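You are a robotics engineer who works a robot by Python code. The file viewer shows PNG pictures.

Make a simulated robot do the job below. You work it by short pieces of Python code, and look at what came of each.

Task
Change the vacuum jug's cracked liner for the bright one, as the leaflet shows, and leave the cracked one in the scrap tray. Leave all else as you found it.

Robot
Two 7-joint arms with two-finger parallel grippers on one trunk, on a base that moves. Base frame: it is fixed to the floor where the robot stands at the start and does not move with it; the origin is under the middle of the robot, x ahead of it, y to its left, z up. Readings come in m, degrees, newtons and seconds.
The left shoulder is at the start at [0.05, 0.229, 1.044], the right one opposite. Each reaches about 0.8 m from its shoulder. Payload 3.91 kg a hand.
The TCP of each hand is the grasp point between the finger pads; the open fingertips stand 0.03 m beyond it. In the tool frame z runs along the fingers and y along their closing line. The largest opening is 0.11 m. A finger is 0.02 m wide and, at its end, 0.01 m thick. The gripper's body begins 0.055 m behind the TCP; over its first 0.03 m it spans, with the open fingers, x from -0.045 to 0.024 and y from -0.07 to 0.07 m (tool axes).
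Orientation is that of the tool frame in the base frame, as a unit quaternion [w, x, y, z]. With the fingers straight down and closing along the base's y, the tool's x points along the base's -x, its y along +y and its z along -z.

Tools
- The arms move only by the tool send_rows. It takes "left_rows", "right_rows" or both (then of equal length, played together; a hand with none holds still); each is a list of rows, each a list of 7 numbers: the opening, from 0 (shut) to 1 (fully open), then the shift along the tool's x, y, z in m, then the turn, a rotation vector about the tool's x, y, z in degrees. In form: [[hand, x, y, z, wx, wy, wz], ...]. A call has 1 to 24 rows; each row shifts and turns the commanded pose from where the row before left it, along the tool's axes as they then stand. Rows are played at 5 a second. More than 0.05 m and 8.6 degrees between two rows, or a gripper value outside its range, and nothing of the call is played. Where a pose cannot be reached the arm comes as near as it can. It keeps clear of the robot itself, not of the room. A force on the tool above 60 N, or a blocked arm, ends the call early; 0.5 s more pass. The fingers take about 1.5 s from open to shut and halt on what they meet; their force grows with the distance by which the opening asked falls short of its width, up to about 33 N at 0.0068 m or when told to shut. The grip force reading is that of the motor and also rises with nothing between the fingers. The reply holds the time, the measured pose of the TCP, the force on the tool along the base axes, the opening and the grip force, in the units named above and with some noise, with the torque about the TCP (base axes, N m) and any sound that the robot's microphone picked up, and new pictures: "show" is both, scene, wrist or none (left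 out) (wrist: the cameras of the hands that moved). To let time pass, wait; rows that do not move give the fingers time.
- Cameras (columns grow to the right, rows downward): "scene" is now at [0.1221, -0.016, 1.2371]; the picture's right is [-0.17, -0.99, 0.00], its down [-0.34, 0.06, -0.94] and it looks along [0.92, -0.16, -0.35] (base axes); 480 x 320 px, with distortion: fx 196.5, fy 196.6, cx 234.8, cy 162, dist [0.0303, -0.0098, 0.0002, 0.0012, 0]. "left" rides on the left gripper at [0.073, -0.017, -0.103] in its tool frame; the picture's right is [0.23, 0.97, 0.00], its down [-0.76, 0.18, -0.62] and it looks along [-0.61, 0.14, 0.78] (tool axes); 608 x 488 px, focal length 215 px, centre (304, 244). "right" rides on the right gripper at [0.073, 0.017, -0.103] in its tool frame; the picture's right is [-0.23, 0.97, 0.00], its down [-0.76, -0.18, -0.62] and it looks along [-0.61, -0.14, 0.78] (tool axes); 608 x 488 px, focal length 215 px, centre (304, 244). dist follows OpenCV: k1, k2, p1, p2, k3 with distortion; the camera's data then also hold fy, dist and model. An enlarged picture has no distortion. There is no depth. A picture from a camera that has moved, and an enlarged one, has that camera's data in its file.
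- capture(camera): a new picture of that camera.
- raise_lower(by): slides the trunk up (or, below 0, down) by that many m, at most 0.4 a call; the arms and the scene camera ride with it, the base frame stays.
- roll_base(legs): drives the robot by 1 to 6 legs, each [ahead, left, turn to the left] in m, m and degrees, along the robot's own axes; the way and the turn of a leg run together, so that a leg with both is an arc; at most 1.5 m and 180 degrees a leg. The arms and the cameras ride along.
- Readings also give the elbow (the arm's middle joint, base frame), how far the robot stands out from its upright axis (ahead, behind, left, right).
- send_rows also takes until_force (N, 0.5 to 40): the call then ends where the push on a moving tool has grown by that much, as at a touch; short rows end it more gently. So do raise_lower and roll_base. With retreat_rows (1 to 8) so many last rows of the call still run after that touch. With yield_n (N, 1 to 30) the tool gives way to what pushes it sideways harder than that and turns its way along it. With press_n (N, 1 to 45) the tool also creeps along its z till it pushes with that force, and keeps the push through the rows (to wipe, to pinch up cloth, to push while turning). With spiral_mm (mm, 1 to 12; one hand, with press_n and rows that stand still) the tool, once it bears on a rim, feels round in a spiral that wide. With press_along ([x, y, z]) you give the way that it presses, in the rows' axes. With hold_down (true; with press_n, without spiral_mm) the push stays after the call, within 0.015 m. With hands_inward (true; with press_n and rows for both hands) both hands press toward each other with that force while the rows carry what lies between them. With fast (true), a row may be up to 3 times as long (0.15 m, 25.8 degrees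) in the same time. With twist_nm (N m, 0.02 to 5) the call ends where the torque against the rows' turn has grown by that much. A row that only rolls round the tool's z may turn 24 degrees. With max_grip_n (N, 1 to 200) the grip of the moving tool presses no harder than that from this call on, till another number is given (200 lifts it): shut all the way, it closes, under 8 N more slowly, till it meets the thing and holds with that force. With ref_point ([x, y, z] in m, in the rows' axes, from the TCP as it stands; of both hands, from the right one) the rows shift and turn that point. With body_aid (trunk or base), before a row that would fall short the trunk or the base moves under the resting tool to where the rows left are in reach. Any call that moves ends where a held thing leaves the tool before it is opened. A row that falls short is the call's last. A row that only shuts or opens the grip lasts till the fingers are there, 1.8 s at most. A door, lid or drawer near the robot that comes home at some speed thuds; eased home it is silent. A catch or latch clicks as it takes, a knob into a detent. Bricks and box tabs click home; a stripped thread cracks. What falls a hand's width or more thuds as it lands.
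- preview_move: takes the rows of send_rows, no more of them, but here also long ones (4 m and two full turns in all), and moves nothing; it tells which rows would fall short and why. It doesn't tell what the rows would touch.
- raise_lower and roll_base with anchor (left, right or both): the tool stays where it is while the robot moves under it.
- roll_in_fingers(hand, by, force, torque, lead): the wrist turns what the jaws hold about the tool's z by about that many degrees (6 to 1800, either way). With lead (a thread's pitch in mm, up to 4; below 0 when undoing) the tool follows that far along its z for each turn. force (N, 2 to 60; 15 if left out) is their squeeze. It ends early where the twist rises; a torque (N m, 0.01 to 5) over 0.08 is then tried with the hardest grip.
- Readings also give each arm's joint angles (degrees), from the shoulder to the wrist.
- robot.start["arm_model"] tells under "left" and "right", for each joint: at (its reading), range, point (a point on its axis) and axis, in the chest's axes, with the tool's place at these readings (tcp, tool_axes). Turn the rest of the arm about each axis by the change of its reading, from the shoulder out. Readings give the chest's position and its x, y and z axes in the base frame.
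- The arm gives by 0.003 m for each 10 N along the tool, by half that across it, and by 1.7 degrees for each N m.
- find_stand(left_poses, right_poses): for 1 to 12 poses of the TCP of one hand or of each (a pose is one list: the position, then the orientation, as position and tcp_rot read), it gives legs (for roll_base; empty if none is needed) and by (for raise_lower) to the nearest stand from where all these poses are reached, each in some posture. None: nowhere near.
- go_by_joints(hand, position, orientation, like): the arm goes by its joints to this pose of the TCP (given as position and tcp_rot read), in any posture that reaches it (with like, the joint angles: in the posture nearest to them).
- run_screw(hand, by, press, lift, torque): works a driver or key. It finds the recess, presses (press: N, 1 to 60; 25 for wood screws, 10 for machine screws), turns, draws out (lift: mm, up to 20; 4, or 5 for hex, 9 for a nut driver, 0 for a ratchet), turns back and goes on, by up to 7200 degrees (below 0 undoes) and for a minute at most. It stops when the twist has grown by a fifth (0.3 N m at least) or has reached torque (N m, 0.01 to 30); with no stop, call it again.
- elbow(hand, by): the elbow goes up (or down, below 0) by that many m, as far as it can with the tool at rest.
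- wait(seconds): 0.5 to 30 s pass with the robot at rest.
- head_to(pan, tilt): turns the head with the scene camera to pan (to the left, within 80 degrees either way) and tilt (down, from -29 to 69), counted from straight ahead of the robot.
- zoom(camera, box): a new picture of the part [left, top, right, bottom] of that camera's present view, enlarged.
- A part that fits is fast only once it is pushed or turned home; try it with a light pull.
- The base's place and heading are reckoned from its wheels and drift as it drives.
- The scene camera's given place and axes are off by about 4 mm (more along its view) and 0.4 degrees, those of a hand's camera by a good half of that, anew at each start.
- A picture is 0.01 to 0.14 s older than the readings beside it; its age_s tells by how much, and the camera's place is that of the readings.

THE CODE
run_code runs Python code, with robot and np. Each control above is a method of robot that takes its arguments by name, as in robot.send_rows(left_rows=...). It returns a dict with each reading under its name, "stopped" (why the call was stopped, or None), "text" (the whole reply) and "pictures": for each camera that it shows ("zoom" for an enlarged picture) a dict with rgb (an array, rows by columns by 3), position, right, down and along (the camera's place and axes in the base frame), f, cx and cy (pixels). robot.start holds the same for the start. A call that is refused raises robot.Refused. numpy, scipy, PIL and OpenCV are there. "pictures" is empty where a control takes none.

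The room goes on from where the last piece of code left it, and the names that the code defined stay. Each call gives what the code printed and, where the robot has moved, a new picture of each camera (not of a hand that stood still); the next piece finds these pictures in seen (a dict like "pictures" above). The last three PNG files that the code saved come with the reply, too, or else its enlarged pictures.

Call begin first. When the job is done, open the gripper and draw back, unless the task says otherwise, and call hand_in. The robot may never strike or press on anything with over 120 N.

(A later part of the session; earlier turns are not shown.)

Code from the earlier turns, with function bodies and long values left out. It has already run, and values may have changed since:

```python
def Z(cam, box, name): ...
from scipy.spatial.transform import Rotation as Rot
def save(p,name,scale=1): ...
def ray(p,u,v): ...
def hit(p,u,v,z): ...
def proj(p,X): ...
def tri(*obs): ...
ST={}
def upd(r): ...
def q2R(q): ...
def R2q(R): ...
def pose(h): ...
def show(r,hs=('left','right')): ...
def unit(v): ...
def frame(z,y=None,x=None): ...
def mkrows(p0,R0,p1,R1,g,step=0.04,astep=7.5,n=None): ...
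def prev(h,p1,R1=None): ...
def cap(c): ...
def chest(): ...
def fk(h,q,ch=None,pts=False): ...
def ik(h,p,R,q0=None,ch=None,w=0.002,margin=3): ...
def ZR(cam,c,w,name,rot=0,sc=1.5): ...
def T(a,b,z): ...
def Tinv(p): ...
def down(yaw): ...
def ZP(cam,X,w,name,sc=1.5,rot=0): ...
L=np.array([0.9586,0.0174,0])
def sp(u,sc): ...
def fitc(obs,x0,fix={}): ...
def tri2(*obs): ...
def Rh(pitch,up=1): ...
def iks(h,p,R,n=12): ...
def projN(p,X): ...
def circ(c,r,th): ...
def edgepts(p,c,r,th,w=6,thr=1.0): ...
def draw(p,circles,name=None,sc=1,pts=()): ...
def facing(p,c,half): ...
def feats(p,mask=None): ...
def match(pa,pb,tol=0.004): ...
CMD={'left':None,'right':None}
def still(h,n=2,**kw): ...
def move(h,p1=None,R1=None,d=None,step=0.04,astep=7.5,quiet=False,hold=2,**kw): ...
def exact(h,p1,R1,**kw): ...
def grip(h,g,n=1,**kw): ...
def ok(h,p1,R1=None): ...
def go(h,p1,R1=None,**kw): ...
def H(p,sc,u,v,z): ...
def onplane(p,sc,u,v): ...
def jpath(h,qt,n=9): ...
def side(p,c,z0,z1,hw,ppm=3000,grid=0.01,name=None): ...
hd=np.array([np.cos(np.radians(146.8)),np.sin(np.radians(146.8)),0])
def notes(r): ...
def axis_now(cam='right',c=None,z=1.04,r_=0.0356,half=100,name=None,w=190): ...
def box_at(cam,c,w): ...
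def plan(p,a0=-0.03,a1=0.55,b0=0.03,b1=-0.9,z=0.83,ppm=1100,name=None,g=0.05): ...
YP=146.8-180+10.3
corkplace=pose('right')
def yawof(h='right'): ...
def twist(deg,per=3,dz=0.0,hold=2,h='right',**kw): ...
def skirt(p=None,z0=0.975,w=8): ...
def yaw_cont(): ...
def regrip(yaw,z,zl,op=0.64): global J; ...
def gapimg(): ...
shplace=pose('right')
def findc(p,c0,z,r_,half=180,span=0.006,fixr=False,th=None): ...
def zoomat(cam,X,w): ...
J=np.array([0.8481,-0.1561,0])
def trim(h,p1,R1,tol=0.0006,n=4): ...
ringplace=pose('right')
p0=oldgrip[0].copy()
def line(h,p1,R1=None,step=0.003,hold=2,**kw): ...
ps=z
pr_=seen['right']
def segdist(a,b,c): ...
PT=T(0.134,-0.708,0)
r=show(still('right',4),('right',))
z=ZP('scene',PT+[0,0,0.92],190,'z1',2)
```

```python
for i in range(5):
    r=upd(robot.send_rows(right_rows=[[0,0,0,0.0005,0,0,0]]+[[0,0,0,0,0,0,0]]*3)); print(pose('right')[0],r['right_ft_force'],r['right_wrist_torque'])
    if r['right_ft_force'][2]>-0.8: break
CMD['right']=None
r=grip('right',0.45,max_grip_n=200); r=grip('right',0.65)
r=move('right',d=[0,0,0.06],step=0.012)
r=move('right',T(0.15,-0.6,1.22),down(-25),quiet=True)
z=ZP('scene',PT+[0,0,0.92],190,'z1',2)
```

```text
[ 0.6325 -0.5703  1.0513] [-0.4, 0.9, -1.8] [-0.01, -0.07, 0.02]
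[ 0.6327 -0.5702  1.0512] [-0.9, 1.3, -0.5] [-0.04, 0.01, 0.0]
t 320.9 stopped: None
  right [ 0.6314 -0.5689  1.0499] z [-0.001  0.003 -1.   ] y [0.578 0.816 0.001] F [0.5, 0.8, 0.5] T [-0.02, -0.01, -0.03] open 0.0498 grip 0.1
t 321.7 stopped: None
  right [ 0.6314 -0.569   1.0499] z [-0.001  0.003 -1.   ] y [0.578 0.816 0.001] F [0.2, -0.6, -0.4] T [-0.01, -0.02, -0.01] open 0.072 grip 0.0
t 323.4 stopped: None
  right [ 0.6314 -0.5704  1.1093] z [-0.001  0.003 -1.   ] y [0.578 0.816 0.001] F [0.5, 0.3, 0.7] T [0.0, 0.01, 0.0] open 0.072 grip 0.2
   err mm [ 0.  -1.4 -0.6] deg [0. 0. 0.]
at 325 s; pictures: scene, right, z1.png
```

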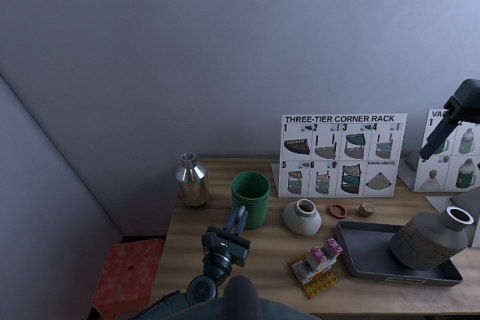

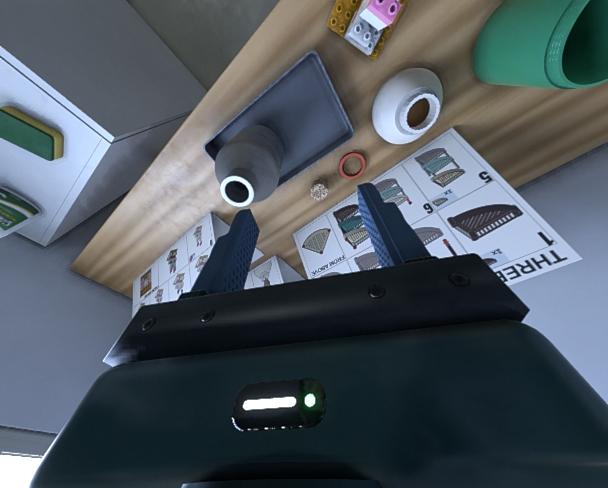

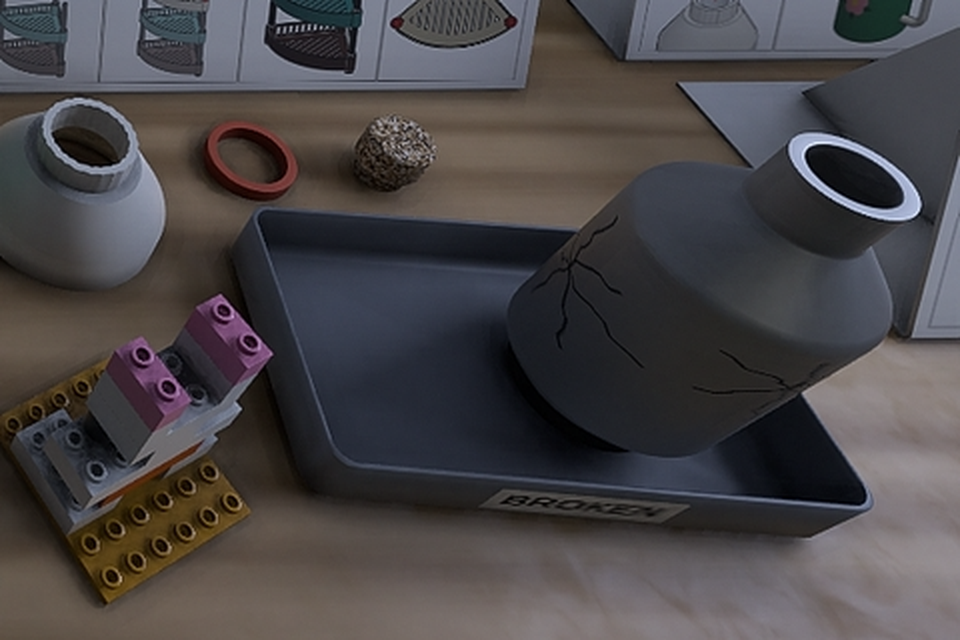

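```python
r=exact('right',J+hd*(-0.06)+[0,0,1.17],down(YP))
z=ZP('right',J+[0,0,0.93],150,'z1',1.5)
def tiltR(yaw,tilt):
    R=down(yaw); return R@Rot.from_euler('y',-tilt,degrees=True).as_matrix()
for yw,tl in((35,30),(25,30),(15,30),(25,35)):
    Rt=tiltR(yw,tl); q=None
    print(yw,tl,'z',Rt[:,2].round(2))
    for P_ in(L+[0,0,1.035],L+[0,0,1.10],L+[0,0,1.23],J+[0,0,1.23],J+[0,0,1.04]):
        q,e,a=ik('right',P_-0.014*Rt[:,2],Rt,q); print('   ',q.round(0),round(e,4),round(a,1),Tinv(fk('right',q,pts=True)[3]).round(2))
```

```text
t 328.3 stopped: None
  right [ 0.8998 -0.1881  1.1697] z [ 0.006  0.005 -1.   ] y [0.543 0.84  0.007] F [0.3, -0.1, 0.1] T [0.02, 0.0, 0.03] open 0.072 grip 0.0
   err mm [ 1.5  0.9 -0.3] deg [ 0.26 -0.32  0.32]
35 30 z [ 0.45  0.21 -0.87]
    [  87.   -7.  -98.   57. -105.   56. -144.] 0.0 0.0 [ 0.12 -0.39  1.25]
    [  93.   -6.  -95.   59. -101.   62. -145.] 0.0 0.0 [ 0.12 -0.39  1.29]
    [ 105.   -9.  -86.   51.  -93.   73. -152.] 0.0 0.0 [ 0.11 -0.38  1.35]
    [ 105.   32.  -84.  102.  -92.   77. -142.] 0.0 0.0 [ 0.08 -0.59  1.35]
    [  86.   33.  -96.  106. -116.   61. -134.] 0.0 0.0 [ 0.09 -0.6   1.25]
25 30 z [ 0.48  0.13 -0.87]
    [  88.   -9. -100.   56. -109.   59. -131.] 0.0 0.0 [ 0.12 -0.38  1.26]
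    [  94.   -9.  -96.   58. -105.   65. -133.] 0.0 0.0 [ 0.12 -0.38  1.29]
    [ 106.  -11.  -88.   50.  -96.   76. -141.] 0.0 0.0 [ 0.11 -0.37  1.35]
    [ 107.   30.  -86.  103.  -96.   79. -130.] 0.0 0.0 [ 0.09 -0.59  1.35]
    [  88.   31.  -98.  107. -120.   65. -120.] 0.0 0.0 [ 0.1  -0.59  1.26]
15 30 z [ 0.5   0.04 -0.87]
    [  89.  -13. -102.   54. -110.   63. -120.] 0.0 0.0 [ 0.12 -0.36  1.26]
    [  95.  -12.  -98.   55. -106.   68. -122.] 0.0 0.0 [ 0.12 -0.36  1.3 ]
    [ 107.  -14.  -89.   47.  -98.   78. -131.] 0.0 0.0 [ 0.1  -0.35  1.36]
    [ 108.   27.  -87.  102.  -98.   83. -118.] 0.0 0.0 [ 0.09 -0.57  1.36]
    [  90.   28. -100.  107. -122.   69. -108.] 0.0 0.0 [ 0.1  -0.58  1.27]
25 35 z [ 0.55  0.15 -0.82]
    [  87.   -7. -101.   62. -116.   57. -124.] 0.0 0.0 [ 0.12 -0.39  1.25]
    [  93.   -6.  -96.   64. -111.   62. -127.] 0.0 0.0 [ 0.12 -0.39  1.29]
    [ 105.   -8.  -87.   58. -102.   72. -136.] 0.0 0.0 [ 0.11 -0.39  1.35]
    [ 106.   32.  -85.  107. -101.   77. -127.] 0.0 0.0 [ 0.08 -0.6   1.35]
    [  86.   33.  -97.  110. -128.   64. -117.] 0.0 0.0 [ 0.09 -0.6   1.25]
at 328 s; pictures: scene, right, z1.png
```

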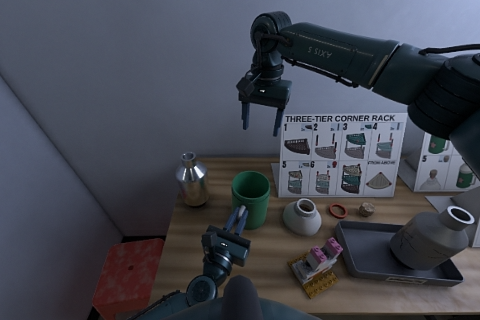

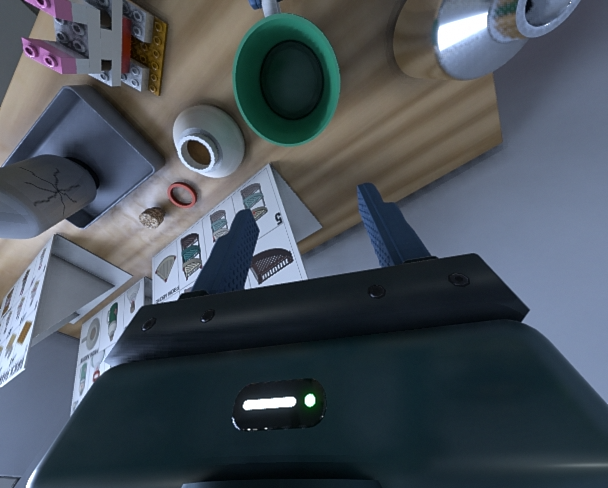

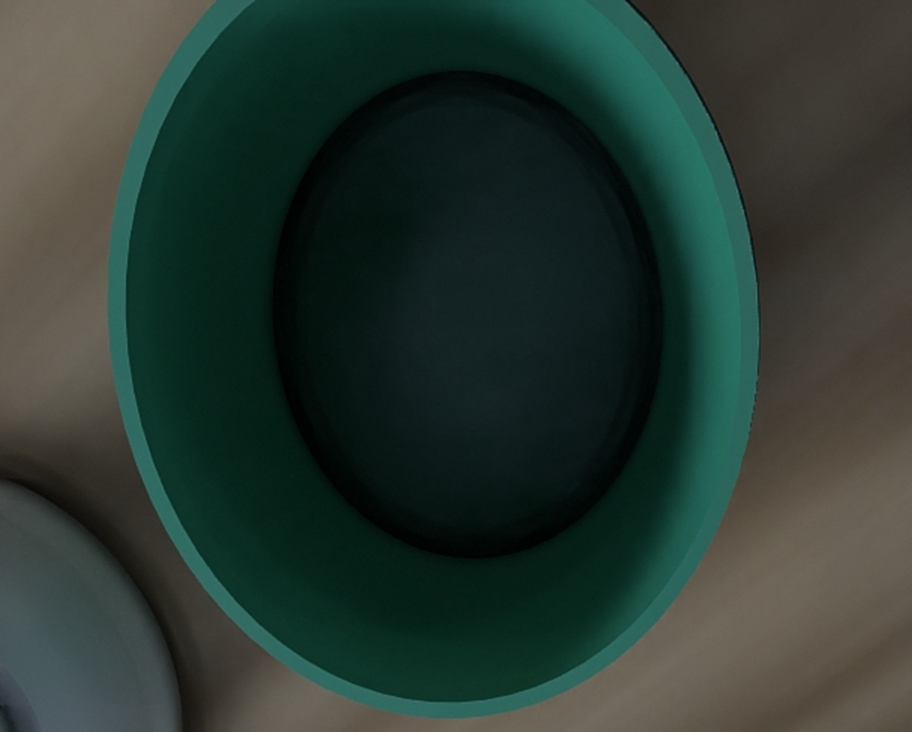

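```python
Rt=tiltR(25,26)
r=go('right',J+[0,0,1.2],Rt,quiet=True)
r=go('right',L+[0,0,1.035]-0.11*Rt[:,2],Rt); print(ST['right_joint angles'])
zz=zoomat('right',L+[0,0,1.04],130)
xn,e=findc(zz,L,1.047,0.0224,175,span=0.012); print('neck',xn,e)
xm,e=findc(zz,xn,1.047,0.0165,175,span=0.003); print('mouth',xm,e)
draw(zz,[(xn[:3],xn[3]),(xm[:3],xm[3])],'z1',1.5); zA=zz
zs2=zoomat('scene',L+[0,0,1.04],50); xs,e=findc(zs2,xn,1.044,0.0224,175,span=0.012); print('scene',xs,e); draw(zs2,[(xs[:3],xs[3])],'z2',1.5);
```

```text
t 332.0 stopped: None
  right [0.9123 0.0057 1.1331] z [ 0.425  0.114 -0.898] y [-0.255  0.967  0.002] F [-0.1, 0.6, -0.6] T [0.02, 0.01, 0.0] open 0.072 grip 0.0
   err mm [ 0.3  0.5 -0.8] deg [ 0.14 -0.09  0.07]
[95.0, -3.6, -90.9, 68.9, -104.8, 73.4, -129.3]
neck [0.9466 0.017  1.047  0.0223] 0.05
mouth [0.9461 0.017  1.047  0.0163] 0.23
scene [0.9418 0.0169 1.044  0.022 ] 0.45
at 332 s; pictures: scene, right, z1.png, z2.png
```

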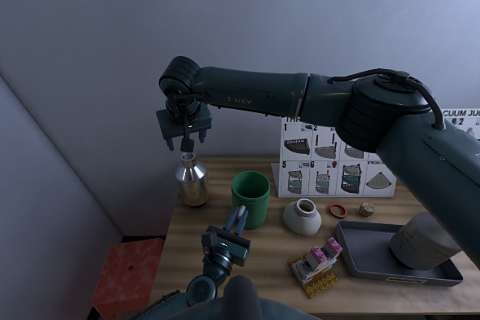

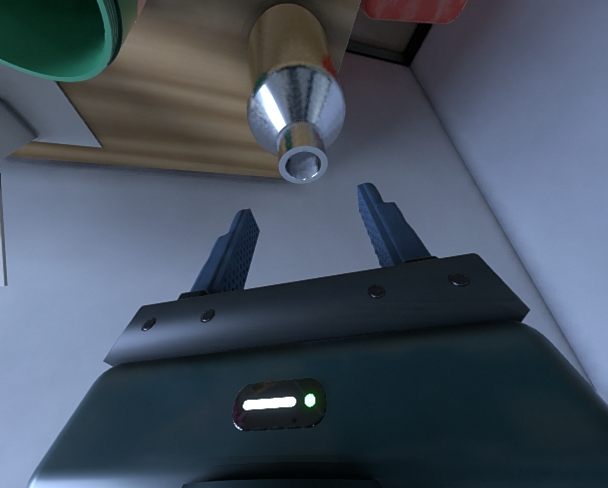

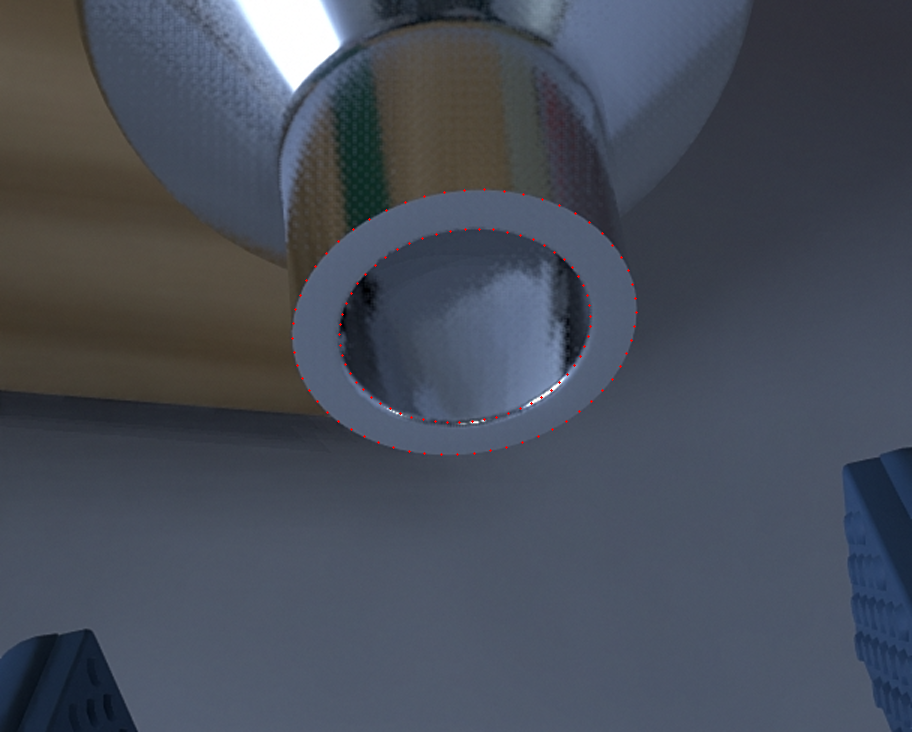

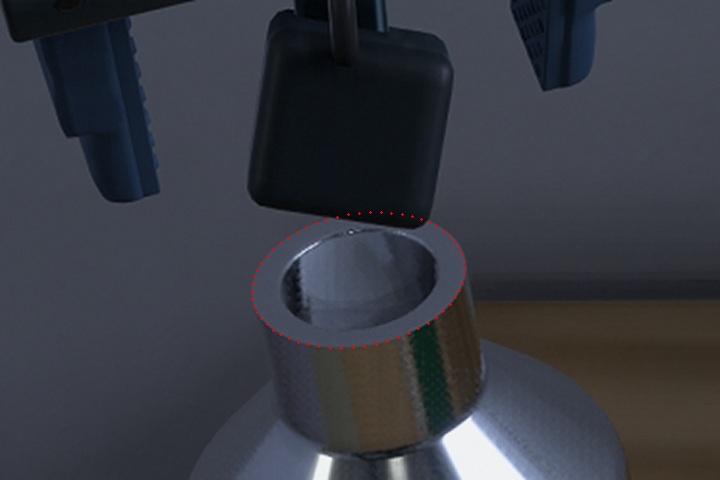

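```python
L=np.array([0.9468,0.0157,0])
r=grip('right',0.58); CMD['right']=None
r=move('right',L+[0,0,1.036]-0.06*Rt[:,2],Rt,step=0.015,quiet=True); CMD['right']=None
r=move('right',L+[0,0,1.036]-0.014*Rt[:,2],Rt,step=0.005,until_force=2.5,hold=3)
trim('right',L+[0,0,1.036]-0.014*Rt[:,2],Rt,tol=0.001,n=2)
zz=zoomat('right',L+[0,0,1.04],170)
xn,e=findc(zz,L,1.0465,0.0224,175,span=0.006); print('neck',xn,e,pose('right')[1].T@(xn[:3]-pose('right')[0]))
draw(zz,[(xn[:3],xn[3])],'z1',1.5)
z=ZP('scene',L+[0,0,1.02],60,'z2',2)
```

```text
t 332.5 stopped: None
  right [0.9124 0.0058 1.133 ] z [ 0.425  0.114 -0.898] y [-0.255  0.967  0.002] F [0.1, 0.4, 0.2] T [-0.02, -0.05, -0.03] open 0.0638 grip 0.0
t 336.4 stopped: None
  right [0.9427 0.0142 1.0477] z [ 0.425  0.114 -0.898] y [-0.255  0.967  0.002] F [0.9, -0.3, -0.5] T [0.01, 0.0, 0.01] open 0.0638 grip 0.0
   err mm [ 1.8  0.1 -0.9] deg [ 0.14 -0.09  0.07]
trim 1 err mm [ 0.9 -0.1 -0.9] deg [ 0.14 -0.09  0.07] F [0.0, -0.9, -0.7]
neck [0.9489 0.0175 1.0465 0.0226] 0.11 [-0.0064  0.0016  0.0045]
at 337 s; pictures: scene, right, z1.png, z2.png
```

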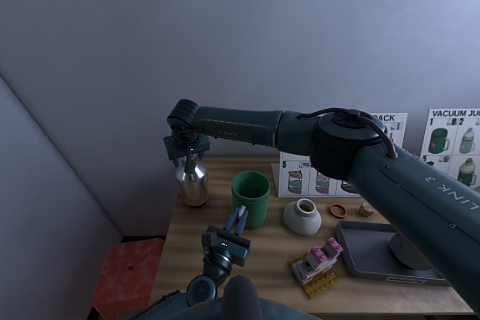

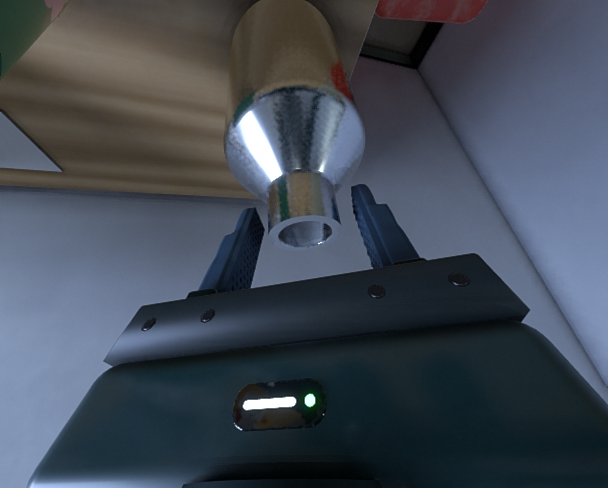

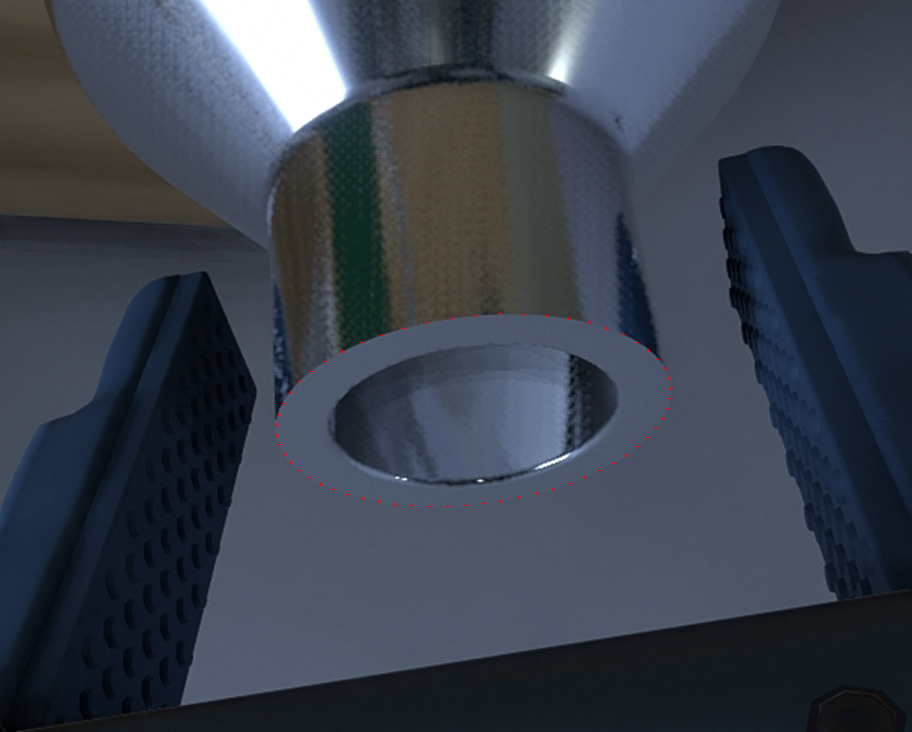

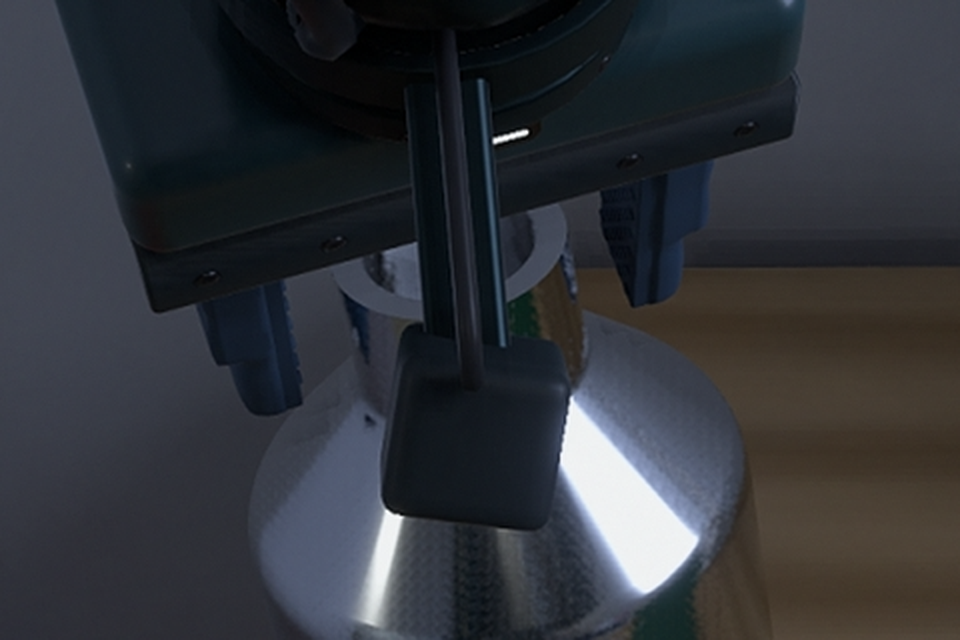

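```python
r=grip('right',0.0,max_grip_n=6); r=show(still('right',3),('right',))
r=grip('right',0.0,max_grip_n=24); r=show(still('right',3),('right',))
newgrip=pose('right'); CMD['right']=None; p0=newgrip[0].copy()
for dz in(0.004,0.012,0.03):
    r=line('right',p0+[0,0,dz],Rt,step=0.003)
zz=zoomat('right',pose('right')[0]+[0,0,-0.01],170)
xn,e=findc(zz,L,1.0465+pose('right')[0][2]-p0[2],0.0224,175,span=0.006); NT=pose('right')[1].T@(xn[:3]-pose('right')[0]); print('neck',xn,e,NT)
z=ZP('scene',L+[0,0,0.98],120,'z2',2)
```

```text
t 339.6 stopped: None
  right [0.9405 0.0141 1.0491] z [ 0.424  0.11  -0.899] y [-0.256  0.967 -0.002] F [0.1, 0.0, 0.3] T [0.07, 0.03, -0.03] open 0.0436 grip 6.6
t 340.3 stopped: None
  right [0.9405 0.0141 1.0491] z [ 0.424  0.11  -0.899] y [-0.256  0.967 -0.002] F [0.6, -0.5, -0.1] T [0.02, 0.03, -0.01] open 0.0436 grip 7.0
t 340.8 stopped: None
  right [0.9405 0.0142 1.0491] z [ 0.424  0.11  -0.899] y [-0.256  0.967 -0.002] F [0.4, -0.4, -0.3] T [0.02, 0.0, -0.01] open 0.0434 grip 19.1
t 341.5 stopped: None
  right [0.9405 0.0141 1.0491] z [ 0.424  0.11  -0.899] y [-0.256  0.967 -0.002] F [-1.1, -0.1, 0.0] T [0.03, 0.02, 0.01] open 0.0434 grip 19.6
[0.9411 0.0152 1.0495] zt [0.422 0.112] F [0.4, -1.0, -3.5] T [-0.01, -0.02, -0.04] op 0.0434 | other [-1.4, 0.4, -0.2] [0.01, -0.01, -0.04]
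[0.9418 0.0157 1.0597] zt [0.422 0.112] F [0.5, -0.6, -4.1] T [0.0, 0.01, -0.02] op 0.0434 | other [0.6, 0.4, 0.9] [0.02, 0.01, -0.03]
[0.9416 0.0161 1.0788] zt [0.424 0.113] F [1.2, -0.1, -2.9] T [0.01, -0.02, 0.02] op 0.0434 | other [-1.2, 0.1, 1.0] [0.01, 0.0, -0.03]
neck [0.9474 0.0188 1.0762 0.0226] 0.18 [-0.0046  0.0011  0.0051]
at 345 s; pictures: scene, right, z2.png
```

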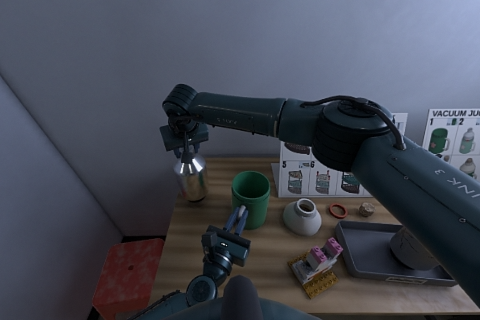

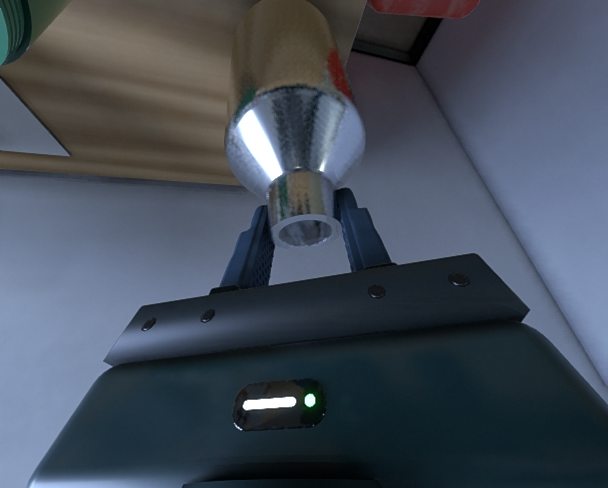

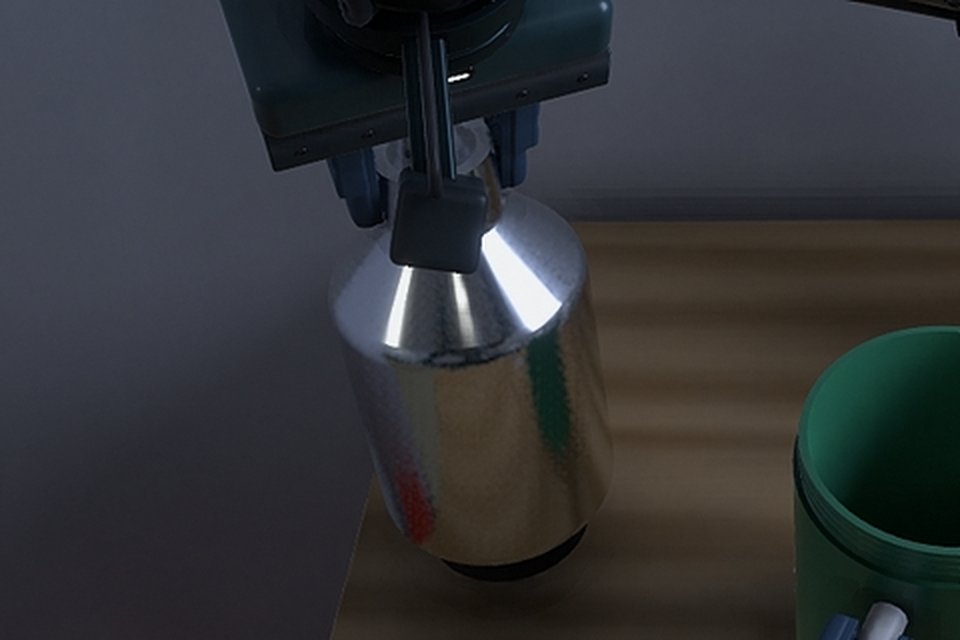

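```python
assert ok('right',p0+[-0.01,0,0.195],Rt)
r=line('right',p0+[-0.01,0,0.195],Rt,step=0.012)
PI=np.array([0.841,-0.1593,0])
assert ok('right',PI+[0,0,1.244],Rt)
r=line('right',PI+[0,0,1.244],Rt,step=0.012)
trim('right',PI+[0,0,1.222],Rt,tol=0.001,n=1) if False else None
CMD['right']=None
r=line('right',PI+[0,0,1.218],Rt,step=0.005,hold=3)
z=ZR('left',(320,95),240,'z2',0,1.3); side(z,J,0.96,1.08,0.075,ppm=5000,grid=0.005,name='s1')
zs3=ZP('scene',J+[0,0,1.08],150,'z1',2)
zr3=ZR('right',(295,60),220,'z3',0,1.4)
```

```text
[0.9305 0.0147 1.2425] zt [0.421 0.106] F [0.4, 0.2, -2.5] T [-0.01, -0.01, 0.03] op 0.0434 | other [-0.6, 0.2, 0.2] [-0.04, -0.03, -0.02]
[ 0.8403 -0.1582  1.2429] zt [0.421 0.106] F [-0.7, 0.4, -3.6] T [0.03, 0.02, -0.01] op 0.0434 | other [0.1, 0.2, 0.3] [-0.03, -0.04, 0.01]
[ 0.8407 -0.1587  1.2189] zt [0.424 0.11 ] F [1.0, -0.2, -3.2] T [-0.02, 0.01, -0.01] op 0.0434 | other [-0.6, -0.8, 0.4] [0.02, -0.01, 0.01]
at 354 s; pictures: scene, right, s1.png, z1.png, z3.png
```

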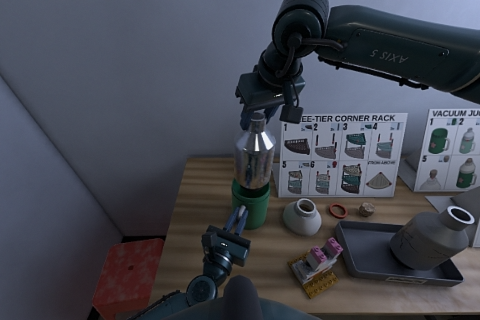

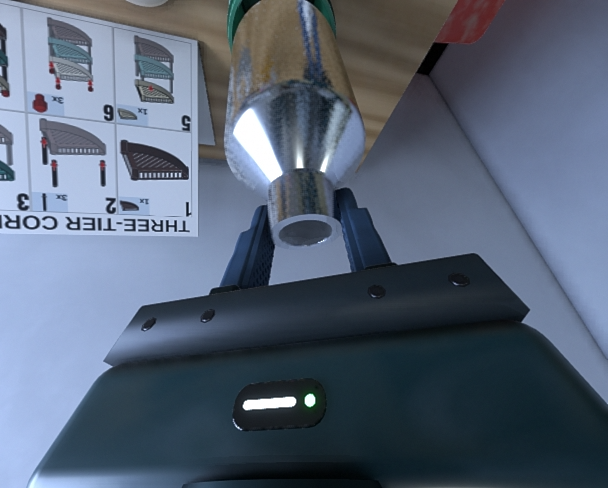

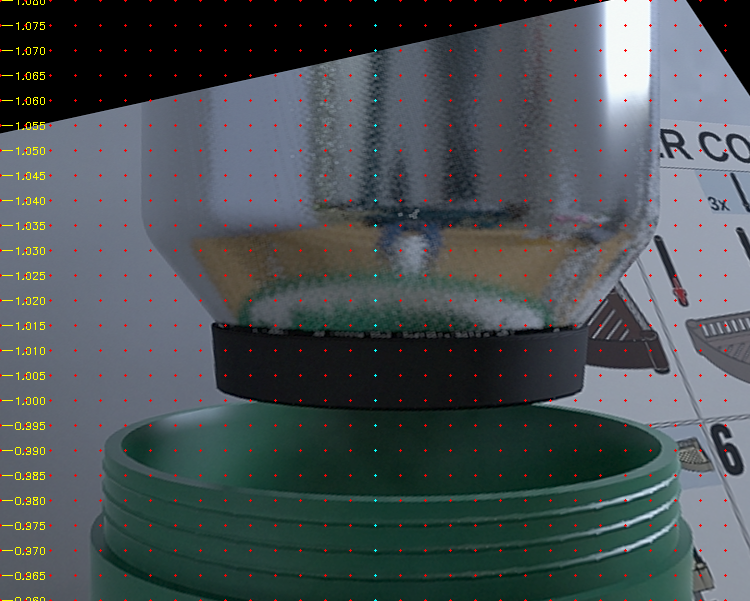

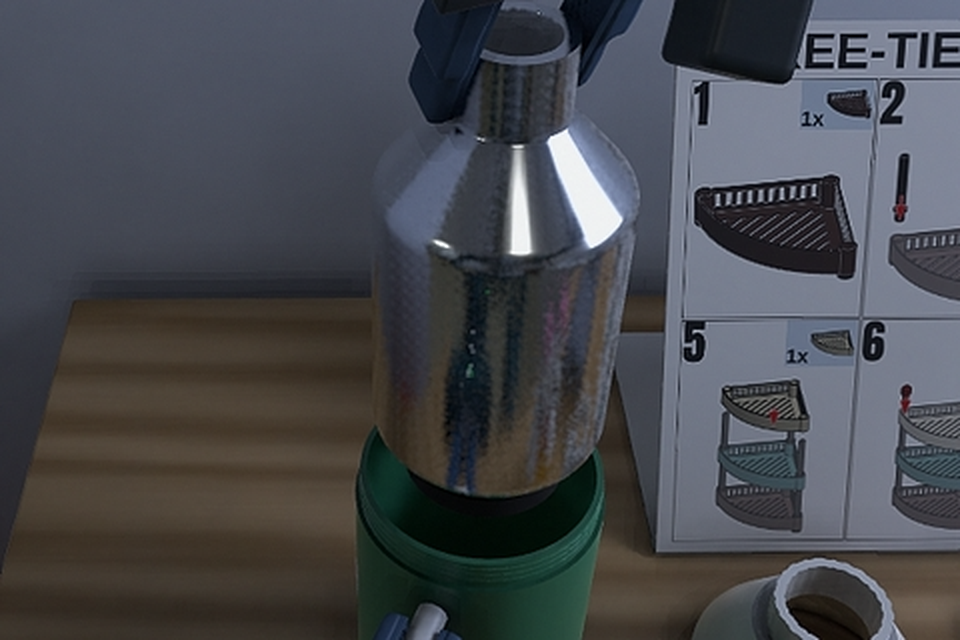

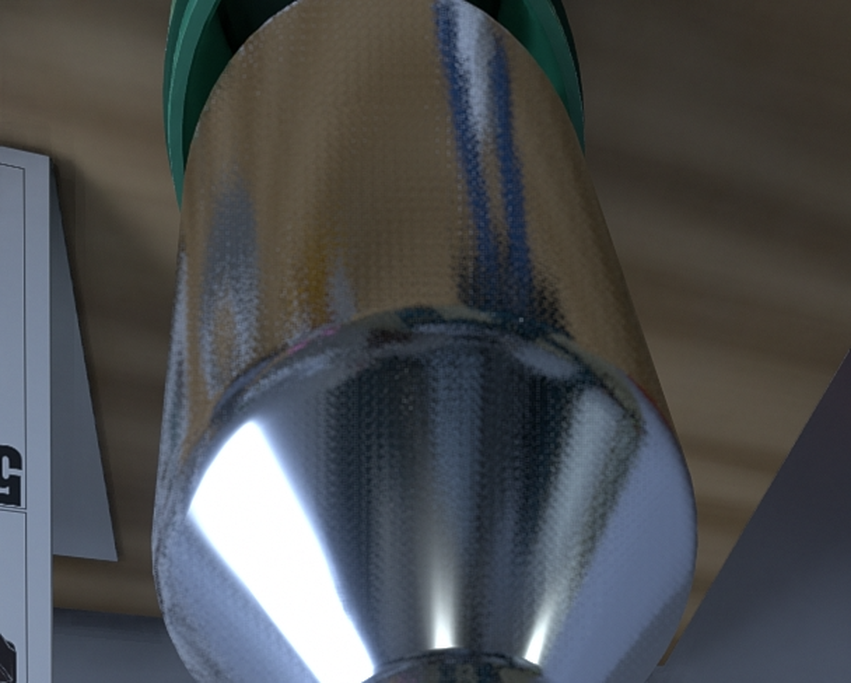

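```python
def azim(p,sc,pts):
    return [np.degrees(np.arctan2(*ray(p,sp(u,sc),sp(v,sc))[1][[1,0]])) for u,v in pts]
def center_from(p,sc,Lp,Rp,r_):
    a=np.mean(azim(p,sc,Lp)); b=np.mean(azim(p,sc,Rp)); m=np.radians((a+b)/2); d=r_/np.sin(np.radians(abs(a-b)/2))
    return np.round(np.r_[azim(p,sc,Lp),azim(p,sc,Rp)],2),p['position'][:2]+d*np.array([np.cos(m),np.sin(m)])
print('R liner',center_from(zr3,1.4,[(186,175),(168,350),(156,490)],[(583,150),(630,300),(680,440)],0.0505))
xr,e=findc(zr3,J,0.991,0.057,th=np.r_[facing(zr3,J,18)+1.25,facing(zr3,J,18)-1.25]); print('R rim',xr,e)
print('S liner',center_from(zs3,2,[(372,250),(375,410)],[(632,250),(603,420)],0.0505))
print('S shell',center_from(zs3,2,[(357,520),(360,620)],[(603,520),(590,620)],0.0585))
# left camera: fit foot and rim circles
zl5=zoomat('left',J+[0,0,1.0],200)
xf,e=findc(zl5,J,1.0035,0.0365,80,span=0.008); print('L foot',xf,e)
xq,e=findc(zl5,J,0.9905,0.0537,130,span=0.008); print('L rim',xq,e)
draw(zl5,[(xf[:3],xf[3]),(xq[:3],xq[3])],'z1',1.5);
```

```text
R liner (array([-19.34, -19.53, -19.43,  32.99,  32.54,  32.73]), array([ 0.8454, -0.1557]))
R rim [ 0.8422 -0.1563  0.991   0.056 ] 0.24
S liner (array([ -9.51,  -9.66, -24.29, -24.31]), array([ 0.8464, -0.1598]))
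S shell (array([ -8.37,  -8.46, -25.46, -25.86]), array([ 0.8422, -0.1592]))
L foot [ 0.8454 -0.16    1.0035  0.036 ] 0.45
L rim [ 0.8536 -0.1647  0.9905  0.0538] 0.83
at 354 s; pictures: z1.png
```

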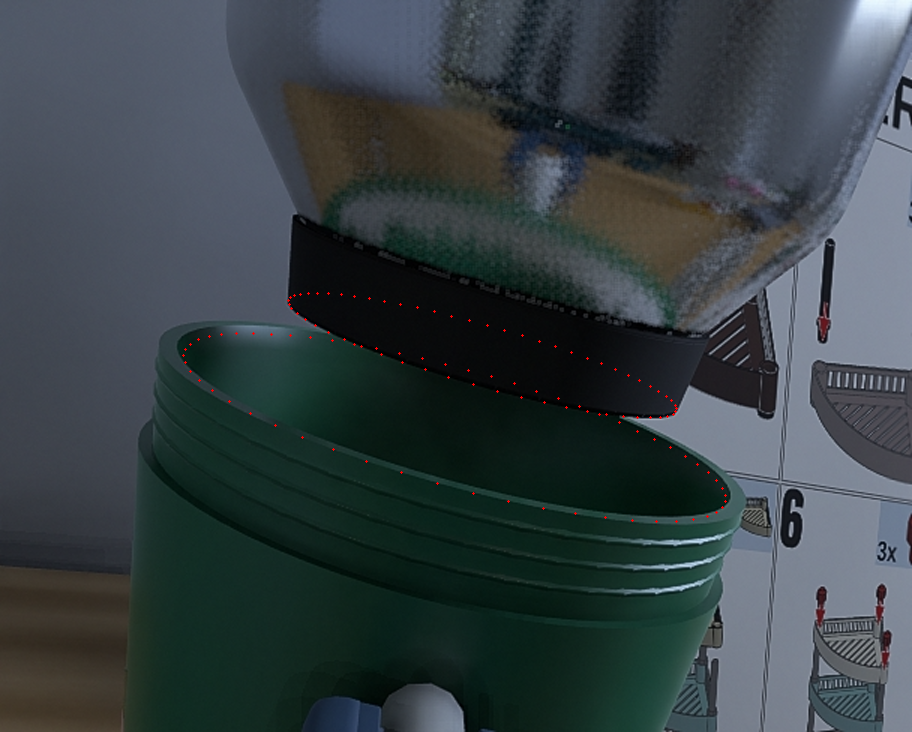

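```python
PI=np.array([0.842,-0.1585,0])
for zt in(1.20,1.185,1.17,1.15,1.125,1.10,1.08,1.066):
    r=line('right',PI+[0,0,zt],Rt,step=0.003,until_force=4)
    if r['stopped']: break
z=ZR('left',(320,95),240,'z2',0,1.3)
```

```text
[ 0.8427 -0.1587  1.2017] zt [0.423 0.12 ] F [0.2, -0.5, -4.5] T [-0.03, 0.02, 0.0] op 0.0434 | other [-0.5, -0.4, 0.7] [0.01, 0.0, -0.03]
[ 0.8428 -0.1577  1.1857] zt [0.423 0.12 ] F [-0.5, -0.1, -3.4] T [0.01, 0.0, -0.01] op 0.0434 | other [0.4, 0.7, 0.2] [0.0, 0.03, 0.02]
[ 0.8427 -0.1578  1.1702] zt [0.423 0.118] F [0.1, -0.7, -2.5] T [-0.07, 0.04, 0.0] op 0.0434 | other [-0.2, 0.2, 0.3] [0.0, 0.01, -0.01]
[ 0.8427 -0.1585  1.1508] zt [0.425 0.116] F [0.7, 0.1, -2.8] T [-0.06, -0.03, 0.0] op 0.0434 | other [-0.7, -0.2, 0.9] [0.03, 0.03, -0.04]
[ 0.842  -0.1584  1.126 ] zt [0.423 0.116] F [-0.2, 0.3, -3.8] T [-0.03, 0.06, 0.03] op 0.0434 | other [-0.4, 0.2, -0.1] [0.07, -0.01, 0.06]
[ 0.8424 -0.1565  1.1009] zt [0.425 0.112] F [-0.3, -0.8, -4.5] T [-0.22, 0.0, 0.0] op 0.0434 | other [-0.2, 0.9, 1.0] [0.02, -0.01, 0.02]
[ 0.8428 -0.1575  1.08  ] zt [0.423 0.116] F [-0.5, -0.8, -3.1] T [-0.05, 0.0, 0.01] op 0.0433 | other [-0.4, 1.3, 0.2] [0.01, 0.02, 0.02]
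[ 0.8428 -0.1568  1.0664] zt [0.422 0.111] F [0.1, -0.4, -3.3] T [-0.17, 0.05, -0.01] op 0.0433 | other [-0.1, 1.0, 0.9] [0.01, 0.0, 0.05]
at 370 s; pictures: scene, right, z2.png
```

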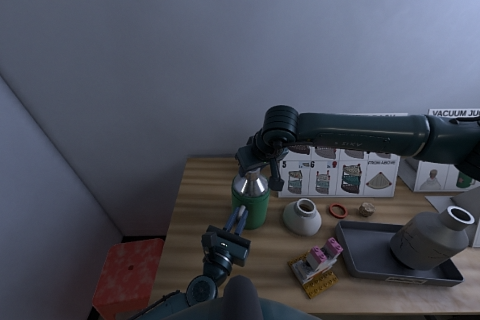

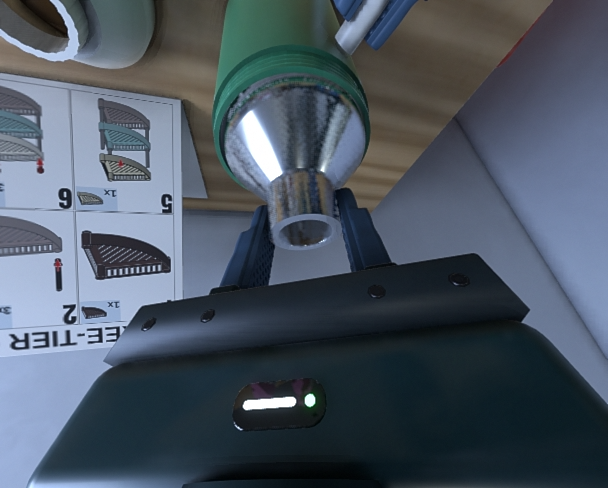

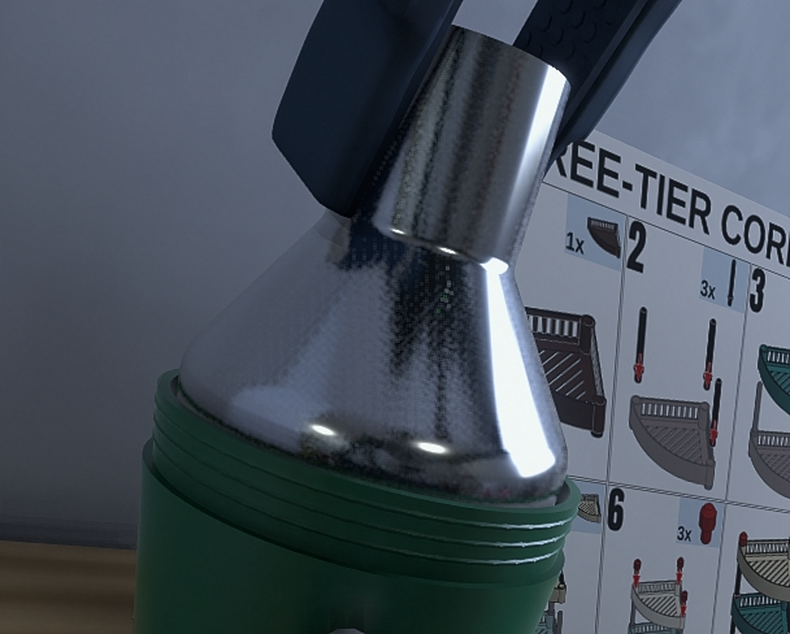

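```python
PI=np.array([0.8417,-0.1597,0])
r=line('right',PI+[0,0,1.063],Rt,step=0.002,hold=3)
r=line('right',PI+[0,0,1.048],Rt,step=0.001,until_force=3.5)
dn=Rt.T@np.array([0,0,-0.0005])
for i in range(6):
    r=upd(robot.send_rows(right_rows=[[0,*map(float,dn),0,0,0]]+[[0,0,0,0,0,0,0]]*3)); print(pose('right')[0],r['right_ft_force'],r['right_wrist_torque'])
    if r['right_ft_force'][2]>-0.8: break
CMD['right']=None
if abs(pose('right')[0][2]-1.0555)<0.004:
    r=grip('right',0.45,max_grip_n=200); r=grip('right',0.62)
    r=move('right',d=-0.06*Rt[:,2]+[0,0,0.02],step=0.012)
    r=exact('right',J+[0,0,1.125],down(YP))
    z=ZR('left',(320,80),200,'z2',0,1.3); side(z,J,0.96,1.08,0.07,ppm=5000,grid=0.005,name='s1')
    zz=zoomat('right',J+[0,0,1.02],180)
    xn,e=findc(zz,J,1.053,0.0224,175); print('neck',xn,e)
    xr,e=findc(zz,J,0.991,0.0537,120); print('rim',xr,e)
    draw(zz,[(xn[:3],xn[3]),(xr[:3],xr[3])],'z1',1.5)
```

```text
[ 0.8432 -0.1569  1.0627] zt [0.423 0.118] F [0.5, 0.0, -2.7] T [-0.03, 0.0, -0.01] op 0.0433 | other [0.0, 1.1, 0.4] [0.0, -0.02, 0.07]
  NOTE: ["stopped in row 10 (right hand): the force on the tool changed by as much as was asked; the commanded pose now lies on the row's line, as far along as the tool got"]
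[ 0.8418 -0.159   1.0582] zt [0.425 0.116] F [-0.1, -1.1, -3.0] T [-0.05, -0.01, 0.01] op 0.0433 | other [0.1, 0.8, 0.2] [-0.05, 0.01, 0.01]
[ 0.842  -0.1591  1.0582] [0.2, 0.8, -2.6] [-0.02, -0.02, 0.0]
[ 0.8415 -0.159   1.0582] [0.9, 0.1, -0.6] [-0.06, -0.04, -0.02]
t 376.3 stopped: None
  right [ 0.8413 -0.1589  1.0552] z [ 0.427  0.114 -0.897] y [-0.255  0.967  0.002] F [-0.2, 0.4, -0.1] T [0.01, 0.02, 0.01] open 0.049 grip 0.1
t 377.1 stopped: None
  right [ 0.8413 -0.1589  1.0551] z [ 0.426  0.118 -0.897] y [-0.258  0.966  0.005] F [-1.0, -0.3, -1.0] T [-0.02, -0.02, 0.01] open 0.0681 grip 0.1
t 379.0 stopped: None
  right [ 0.817  -0.164   1.1278] z [ 0.425  0.116 -0.898] y [-0.255  0.967  0.004] F [0.0, -0.4, -0.7] T [-0.02, 0.04, -0.01] open 0.0681 grip 0.0
   err mm [ 1.1  1.6 -1.2] deg [-0.1   0.1  -0.13]
t 382.3 stopped: None
  right [ 0.8481 -0.1556  1.1228] z [-0.002 -0.001 -1.   ] y [ 0.546  0.838 -0.002] F [1.3, 0.1, 0.1] T [-0.02, 0.01, 0.02] open 0.0681 grip 0.0
   err mm [ 0.   0.5 -2.2] deg [-0.08  0.14  0.1 ]
neck [ 0.8478 -0.155   1.053   0.0225] 0.14
rim [ 0.8479 -0.156   0.991   0.0538] 0.05
at 382 s; pictures: scene, right, z2.png, s1.png, z1.png
```

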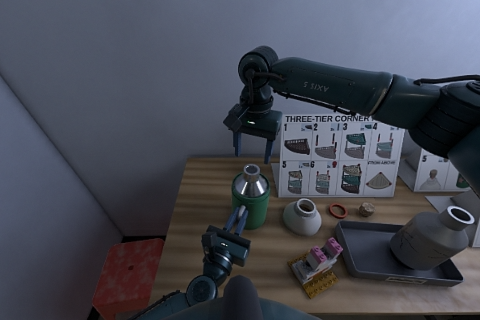

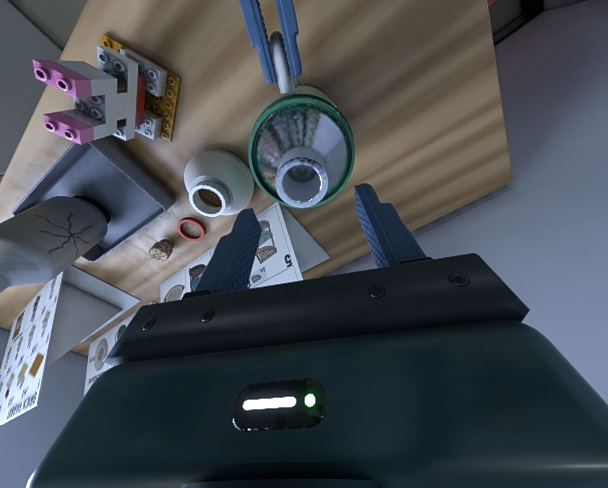

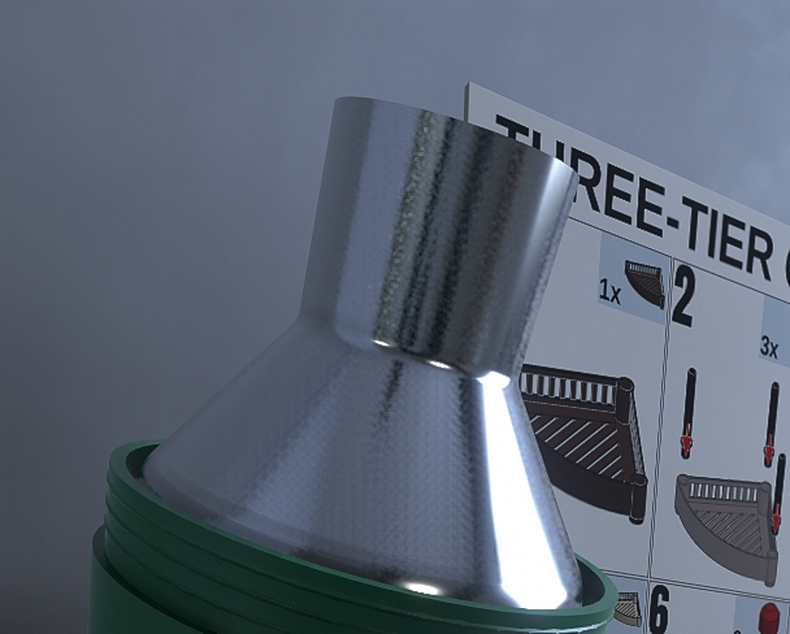

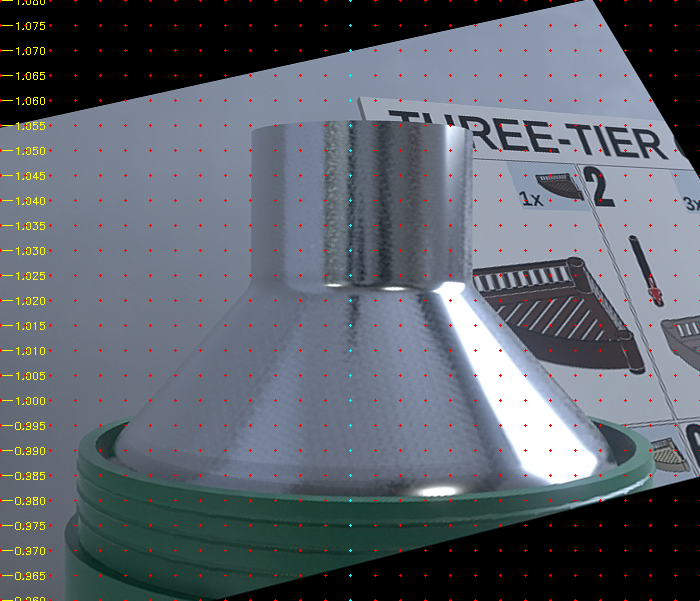

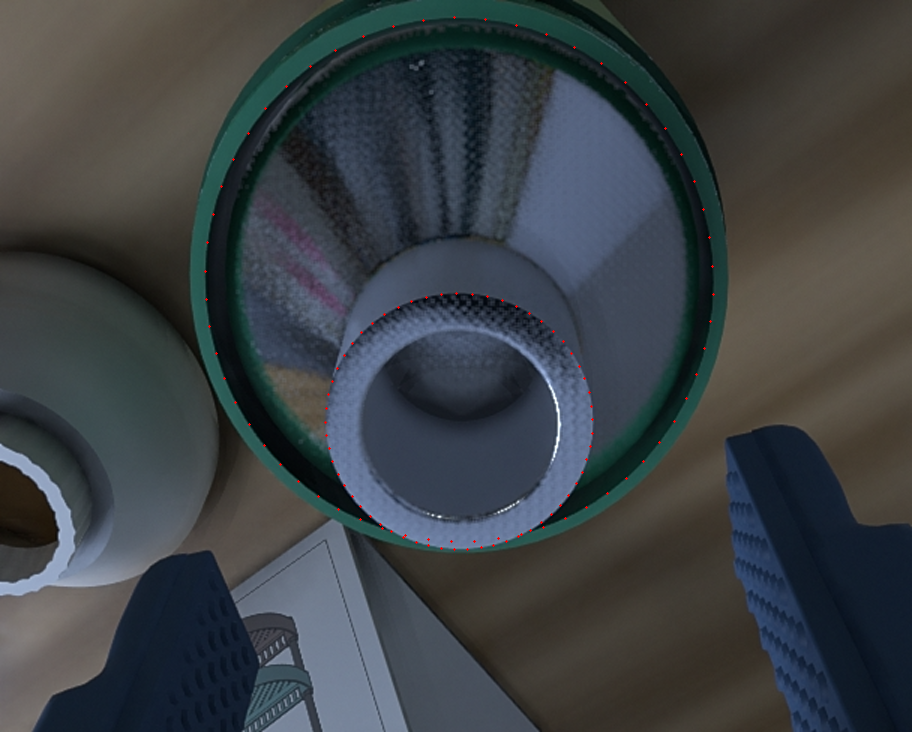

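```python
OLD=T(0.134,-0.708,1.05)
def clear():
    P=fk('right',ST['right_joint angles'],pts=True); return round(segdist(P[3],P[5],OLD),3)
RP=ringplace[0].copy(); RP[2]=0
r=grip('right',0.64)
r=go('right',RP+[0,0,1.13],down(-25),quiet=True)
r=go('right',RP+[0,0,0.96],down(-25),step=0.025,until_force=6); print(clear(),ST['right_joint angles'])
zz=zoomat('right',RP+[0,0,0.845],130)
xg,e=findc(zz,RP,0.8475,0.0230,175); print('ring',xg,e,RP); draw(zz,[(xg[:3],xg[3])],'z1',1.3);
```

```text
t 383.1 stopped: None
  right [ 0.8481 -0.1556  1.1228] z [-0.002 -0.001 -1.   ] y [ 0.546  0.838 -0.002] F [-0.3, -0.6, 0.0] T [-0.01, -0.03, 0.03] open 0.0703 grip 0.1
t 392.6 stopped: None
  right [ 0.8062 -0.4662  0.9588] z [ 0.003  0.001 -1.   ] y [0.576 0.817 0.003] F [0.4, 0.2, 0.8] T [-0.01, -0.05, 0.03] open 0.0703 grip 0.1
   err mm [ 0.8 -1.1 -1.2] deg [ 0.07 -0.14  0.13]
0.158 [76.0, 52.9, -91.3, 77.7, -95.7, 75.9, -129.2]
ring [ 0.8049 -0.464   0.8475  0.0227] 0.03 [ 0.8054 -0.4651  0.    ]
at 393 s; pictures: scene, right, z1.png
```

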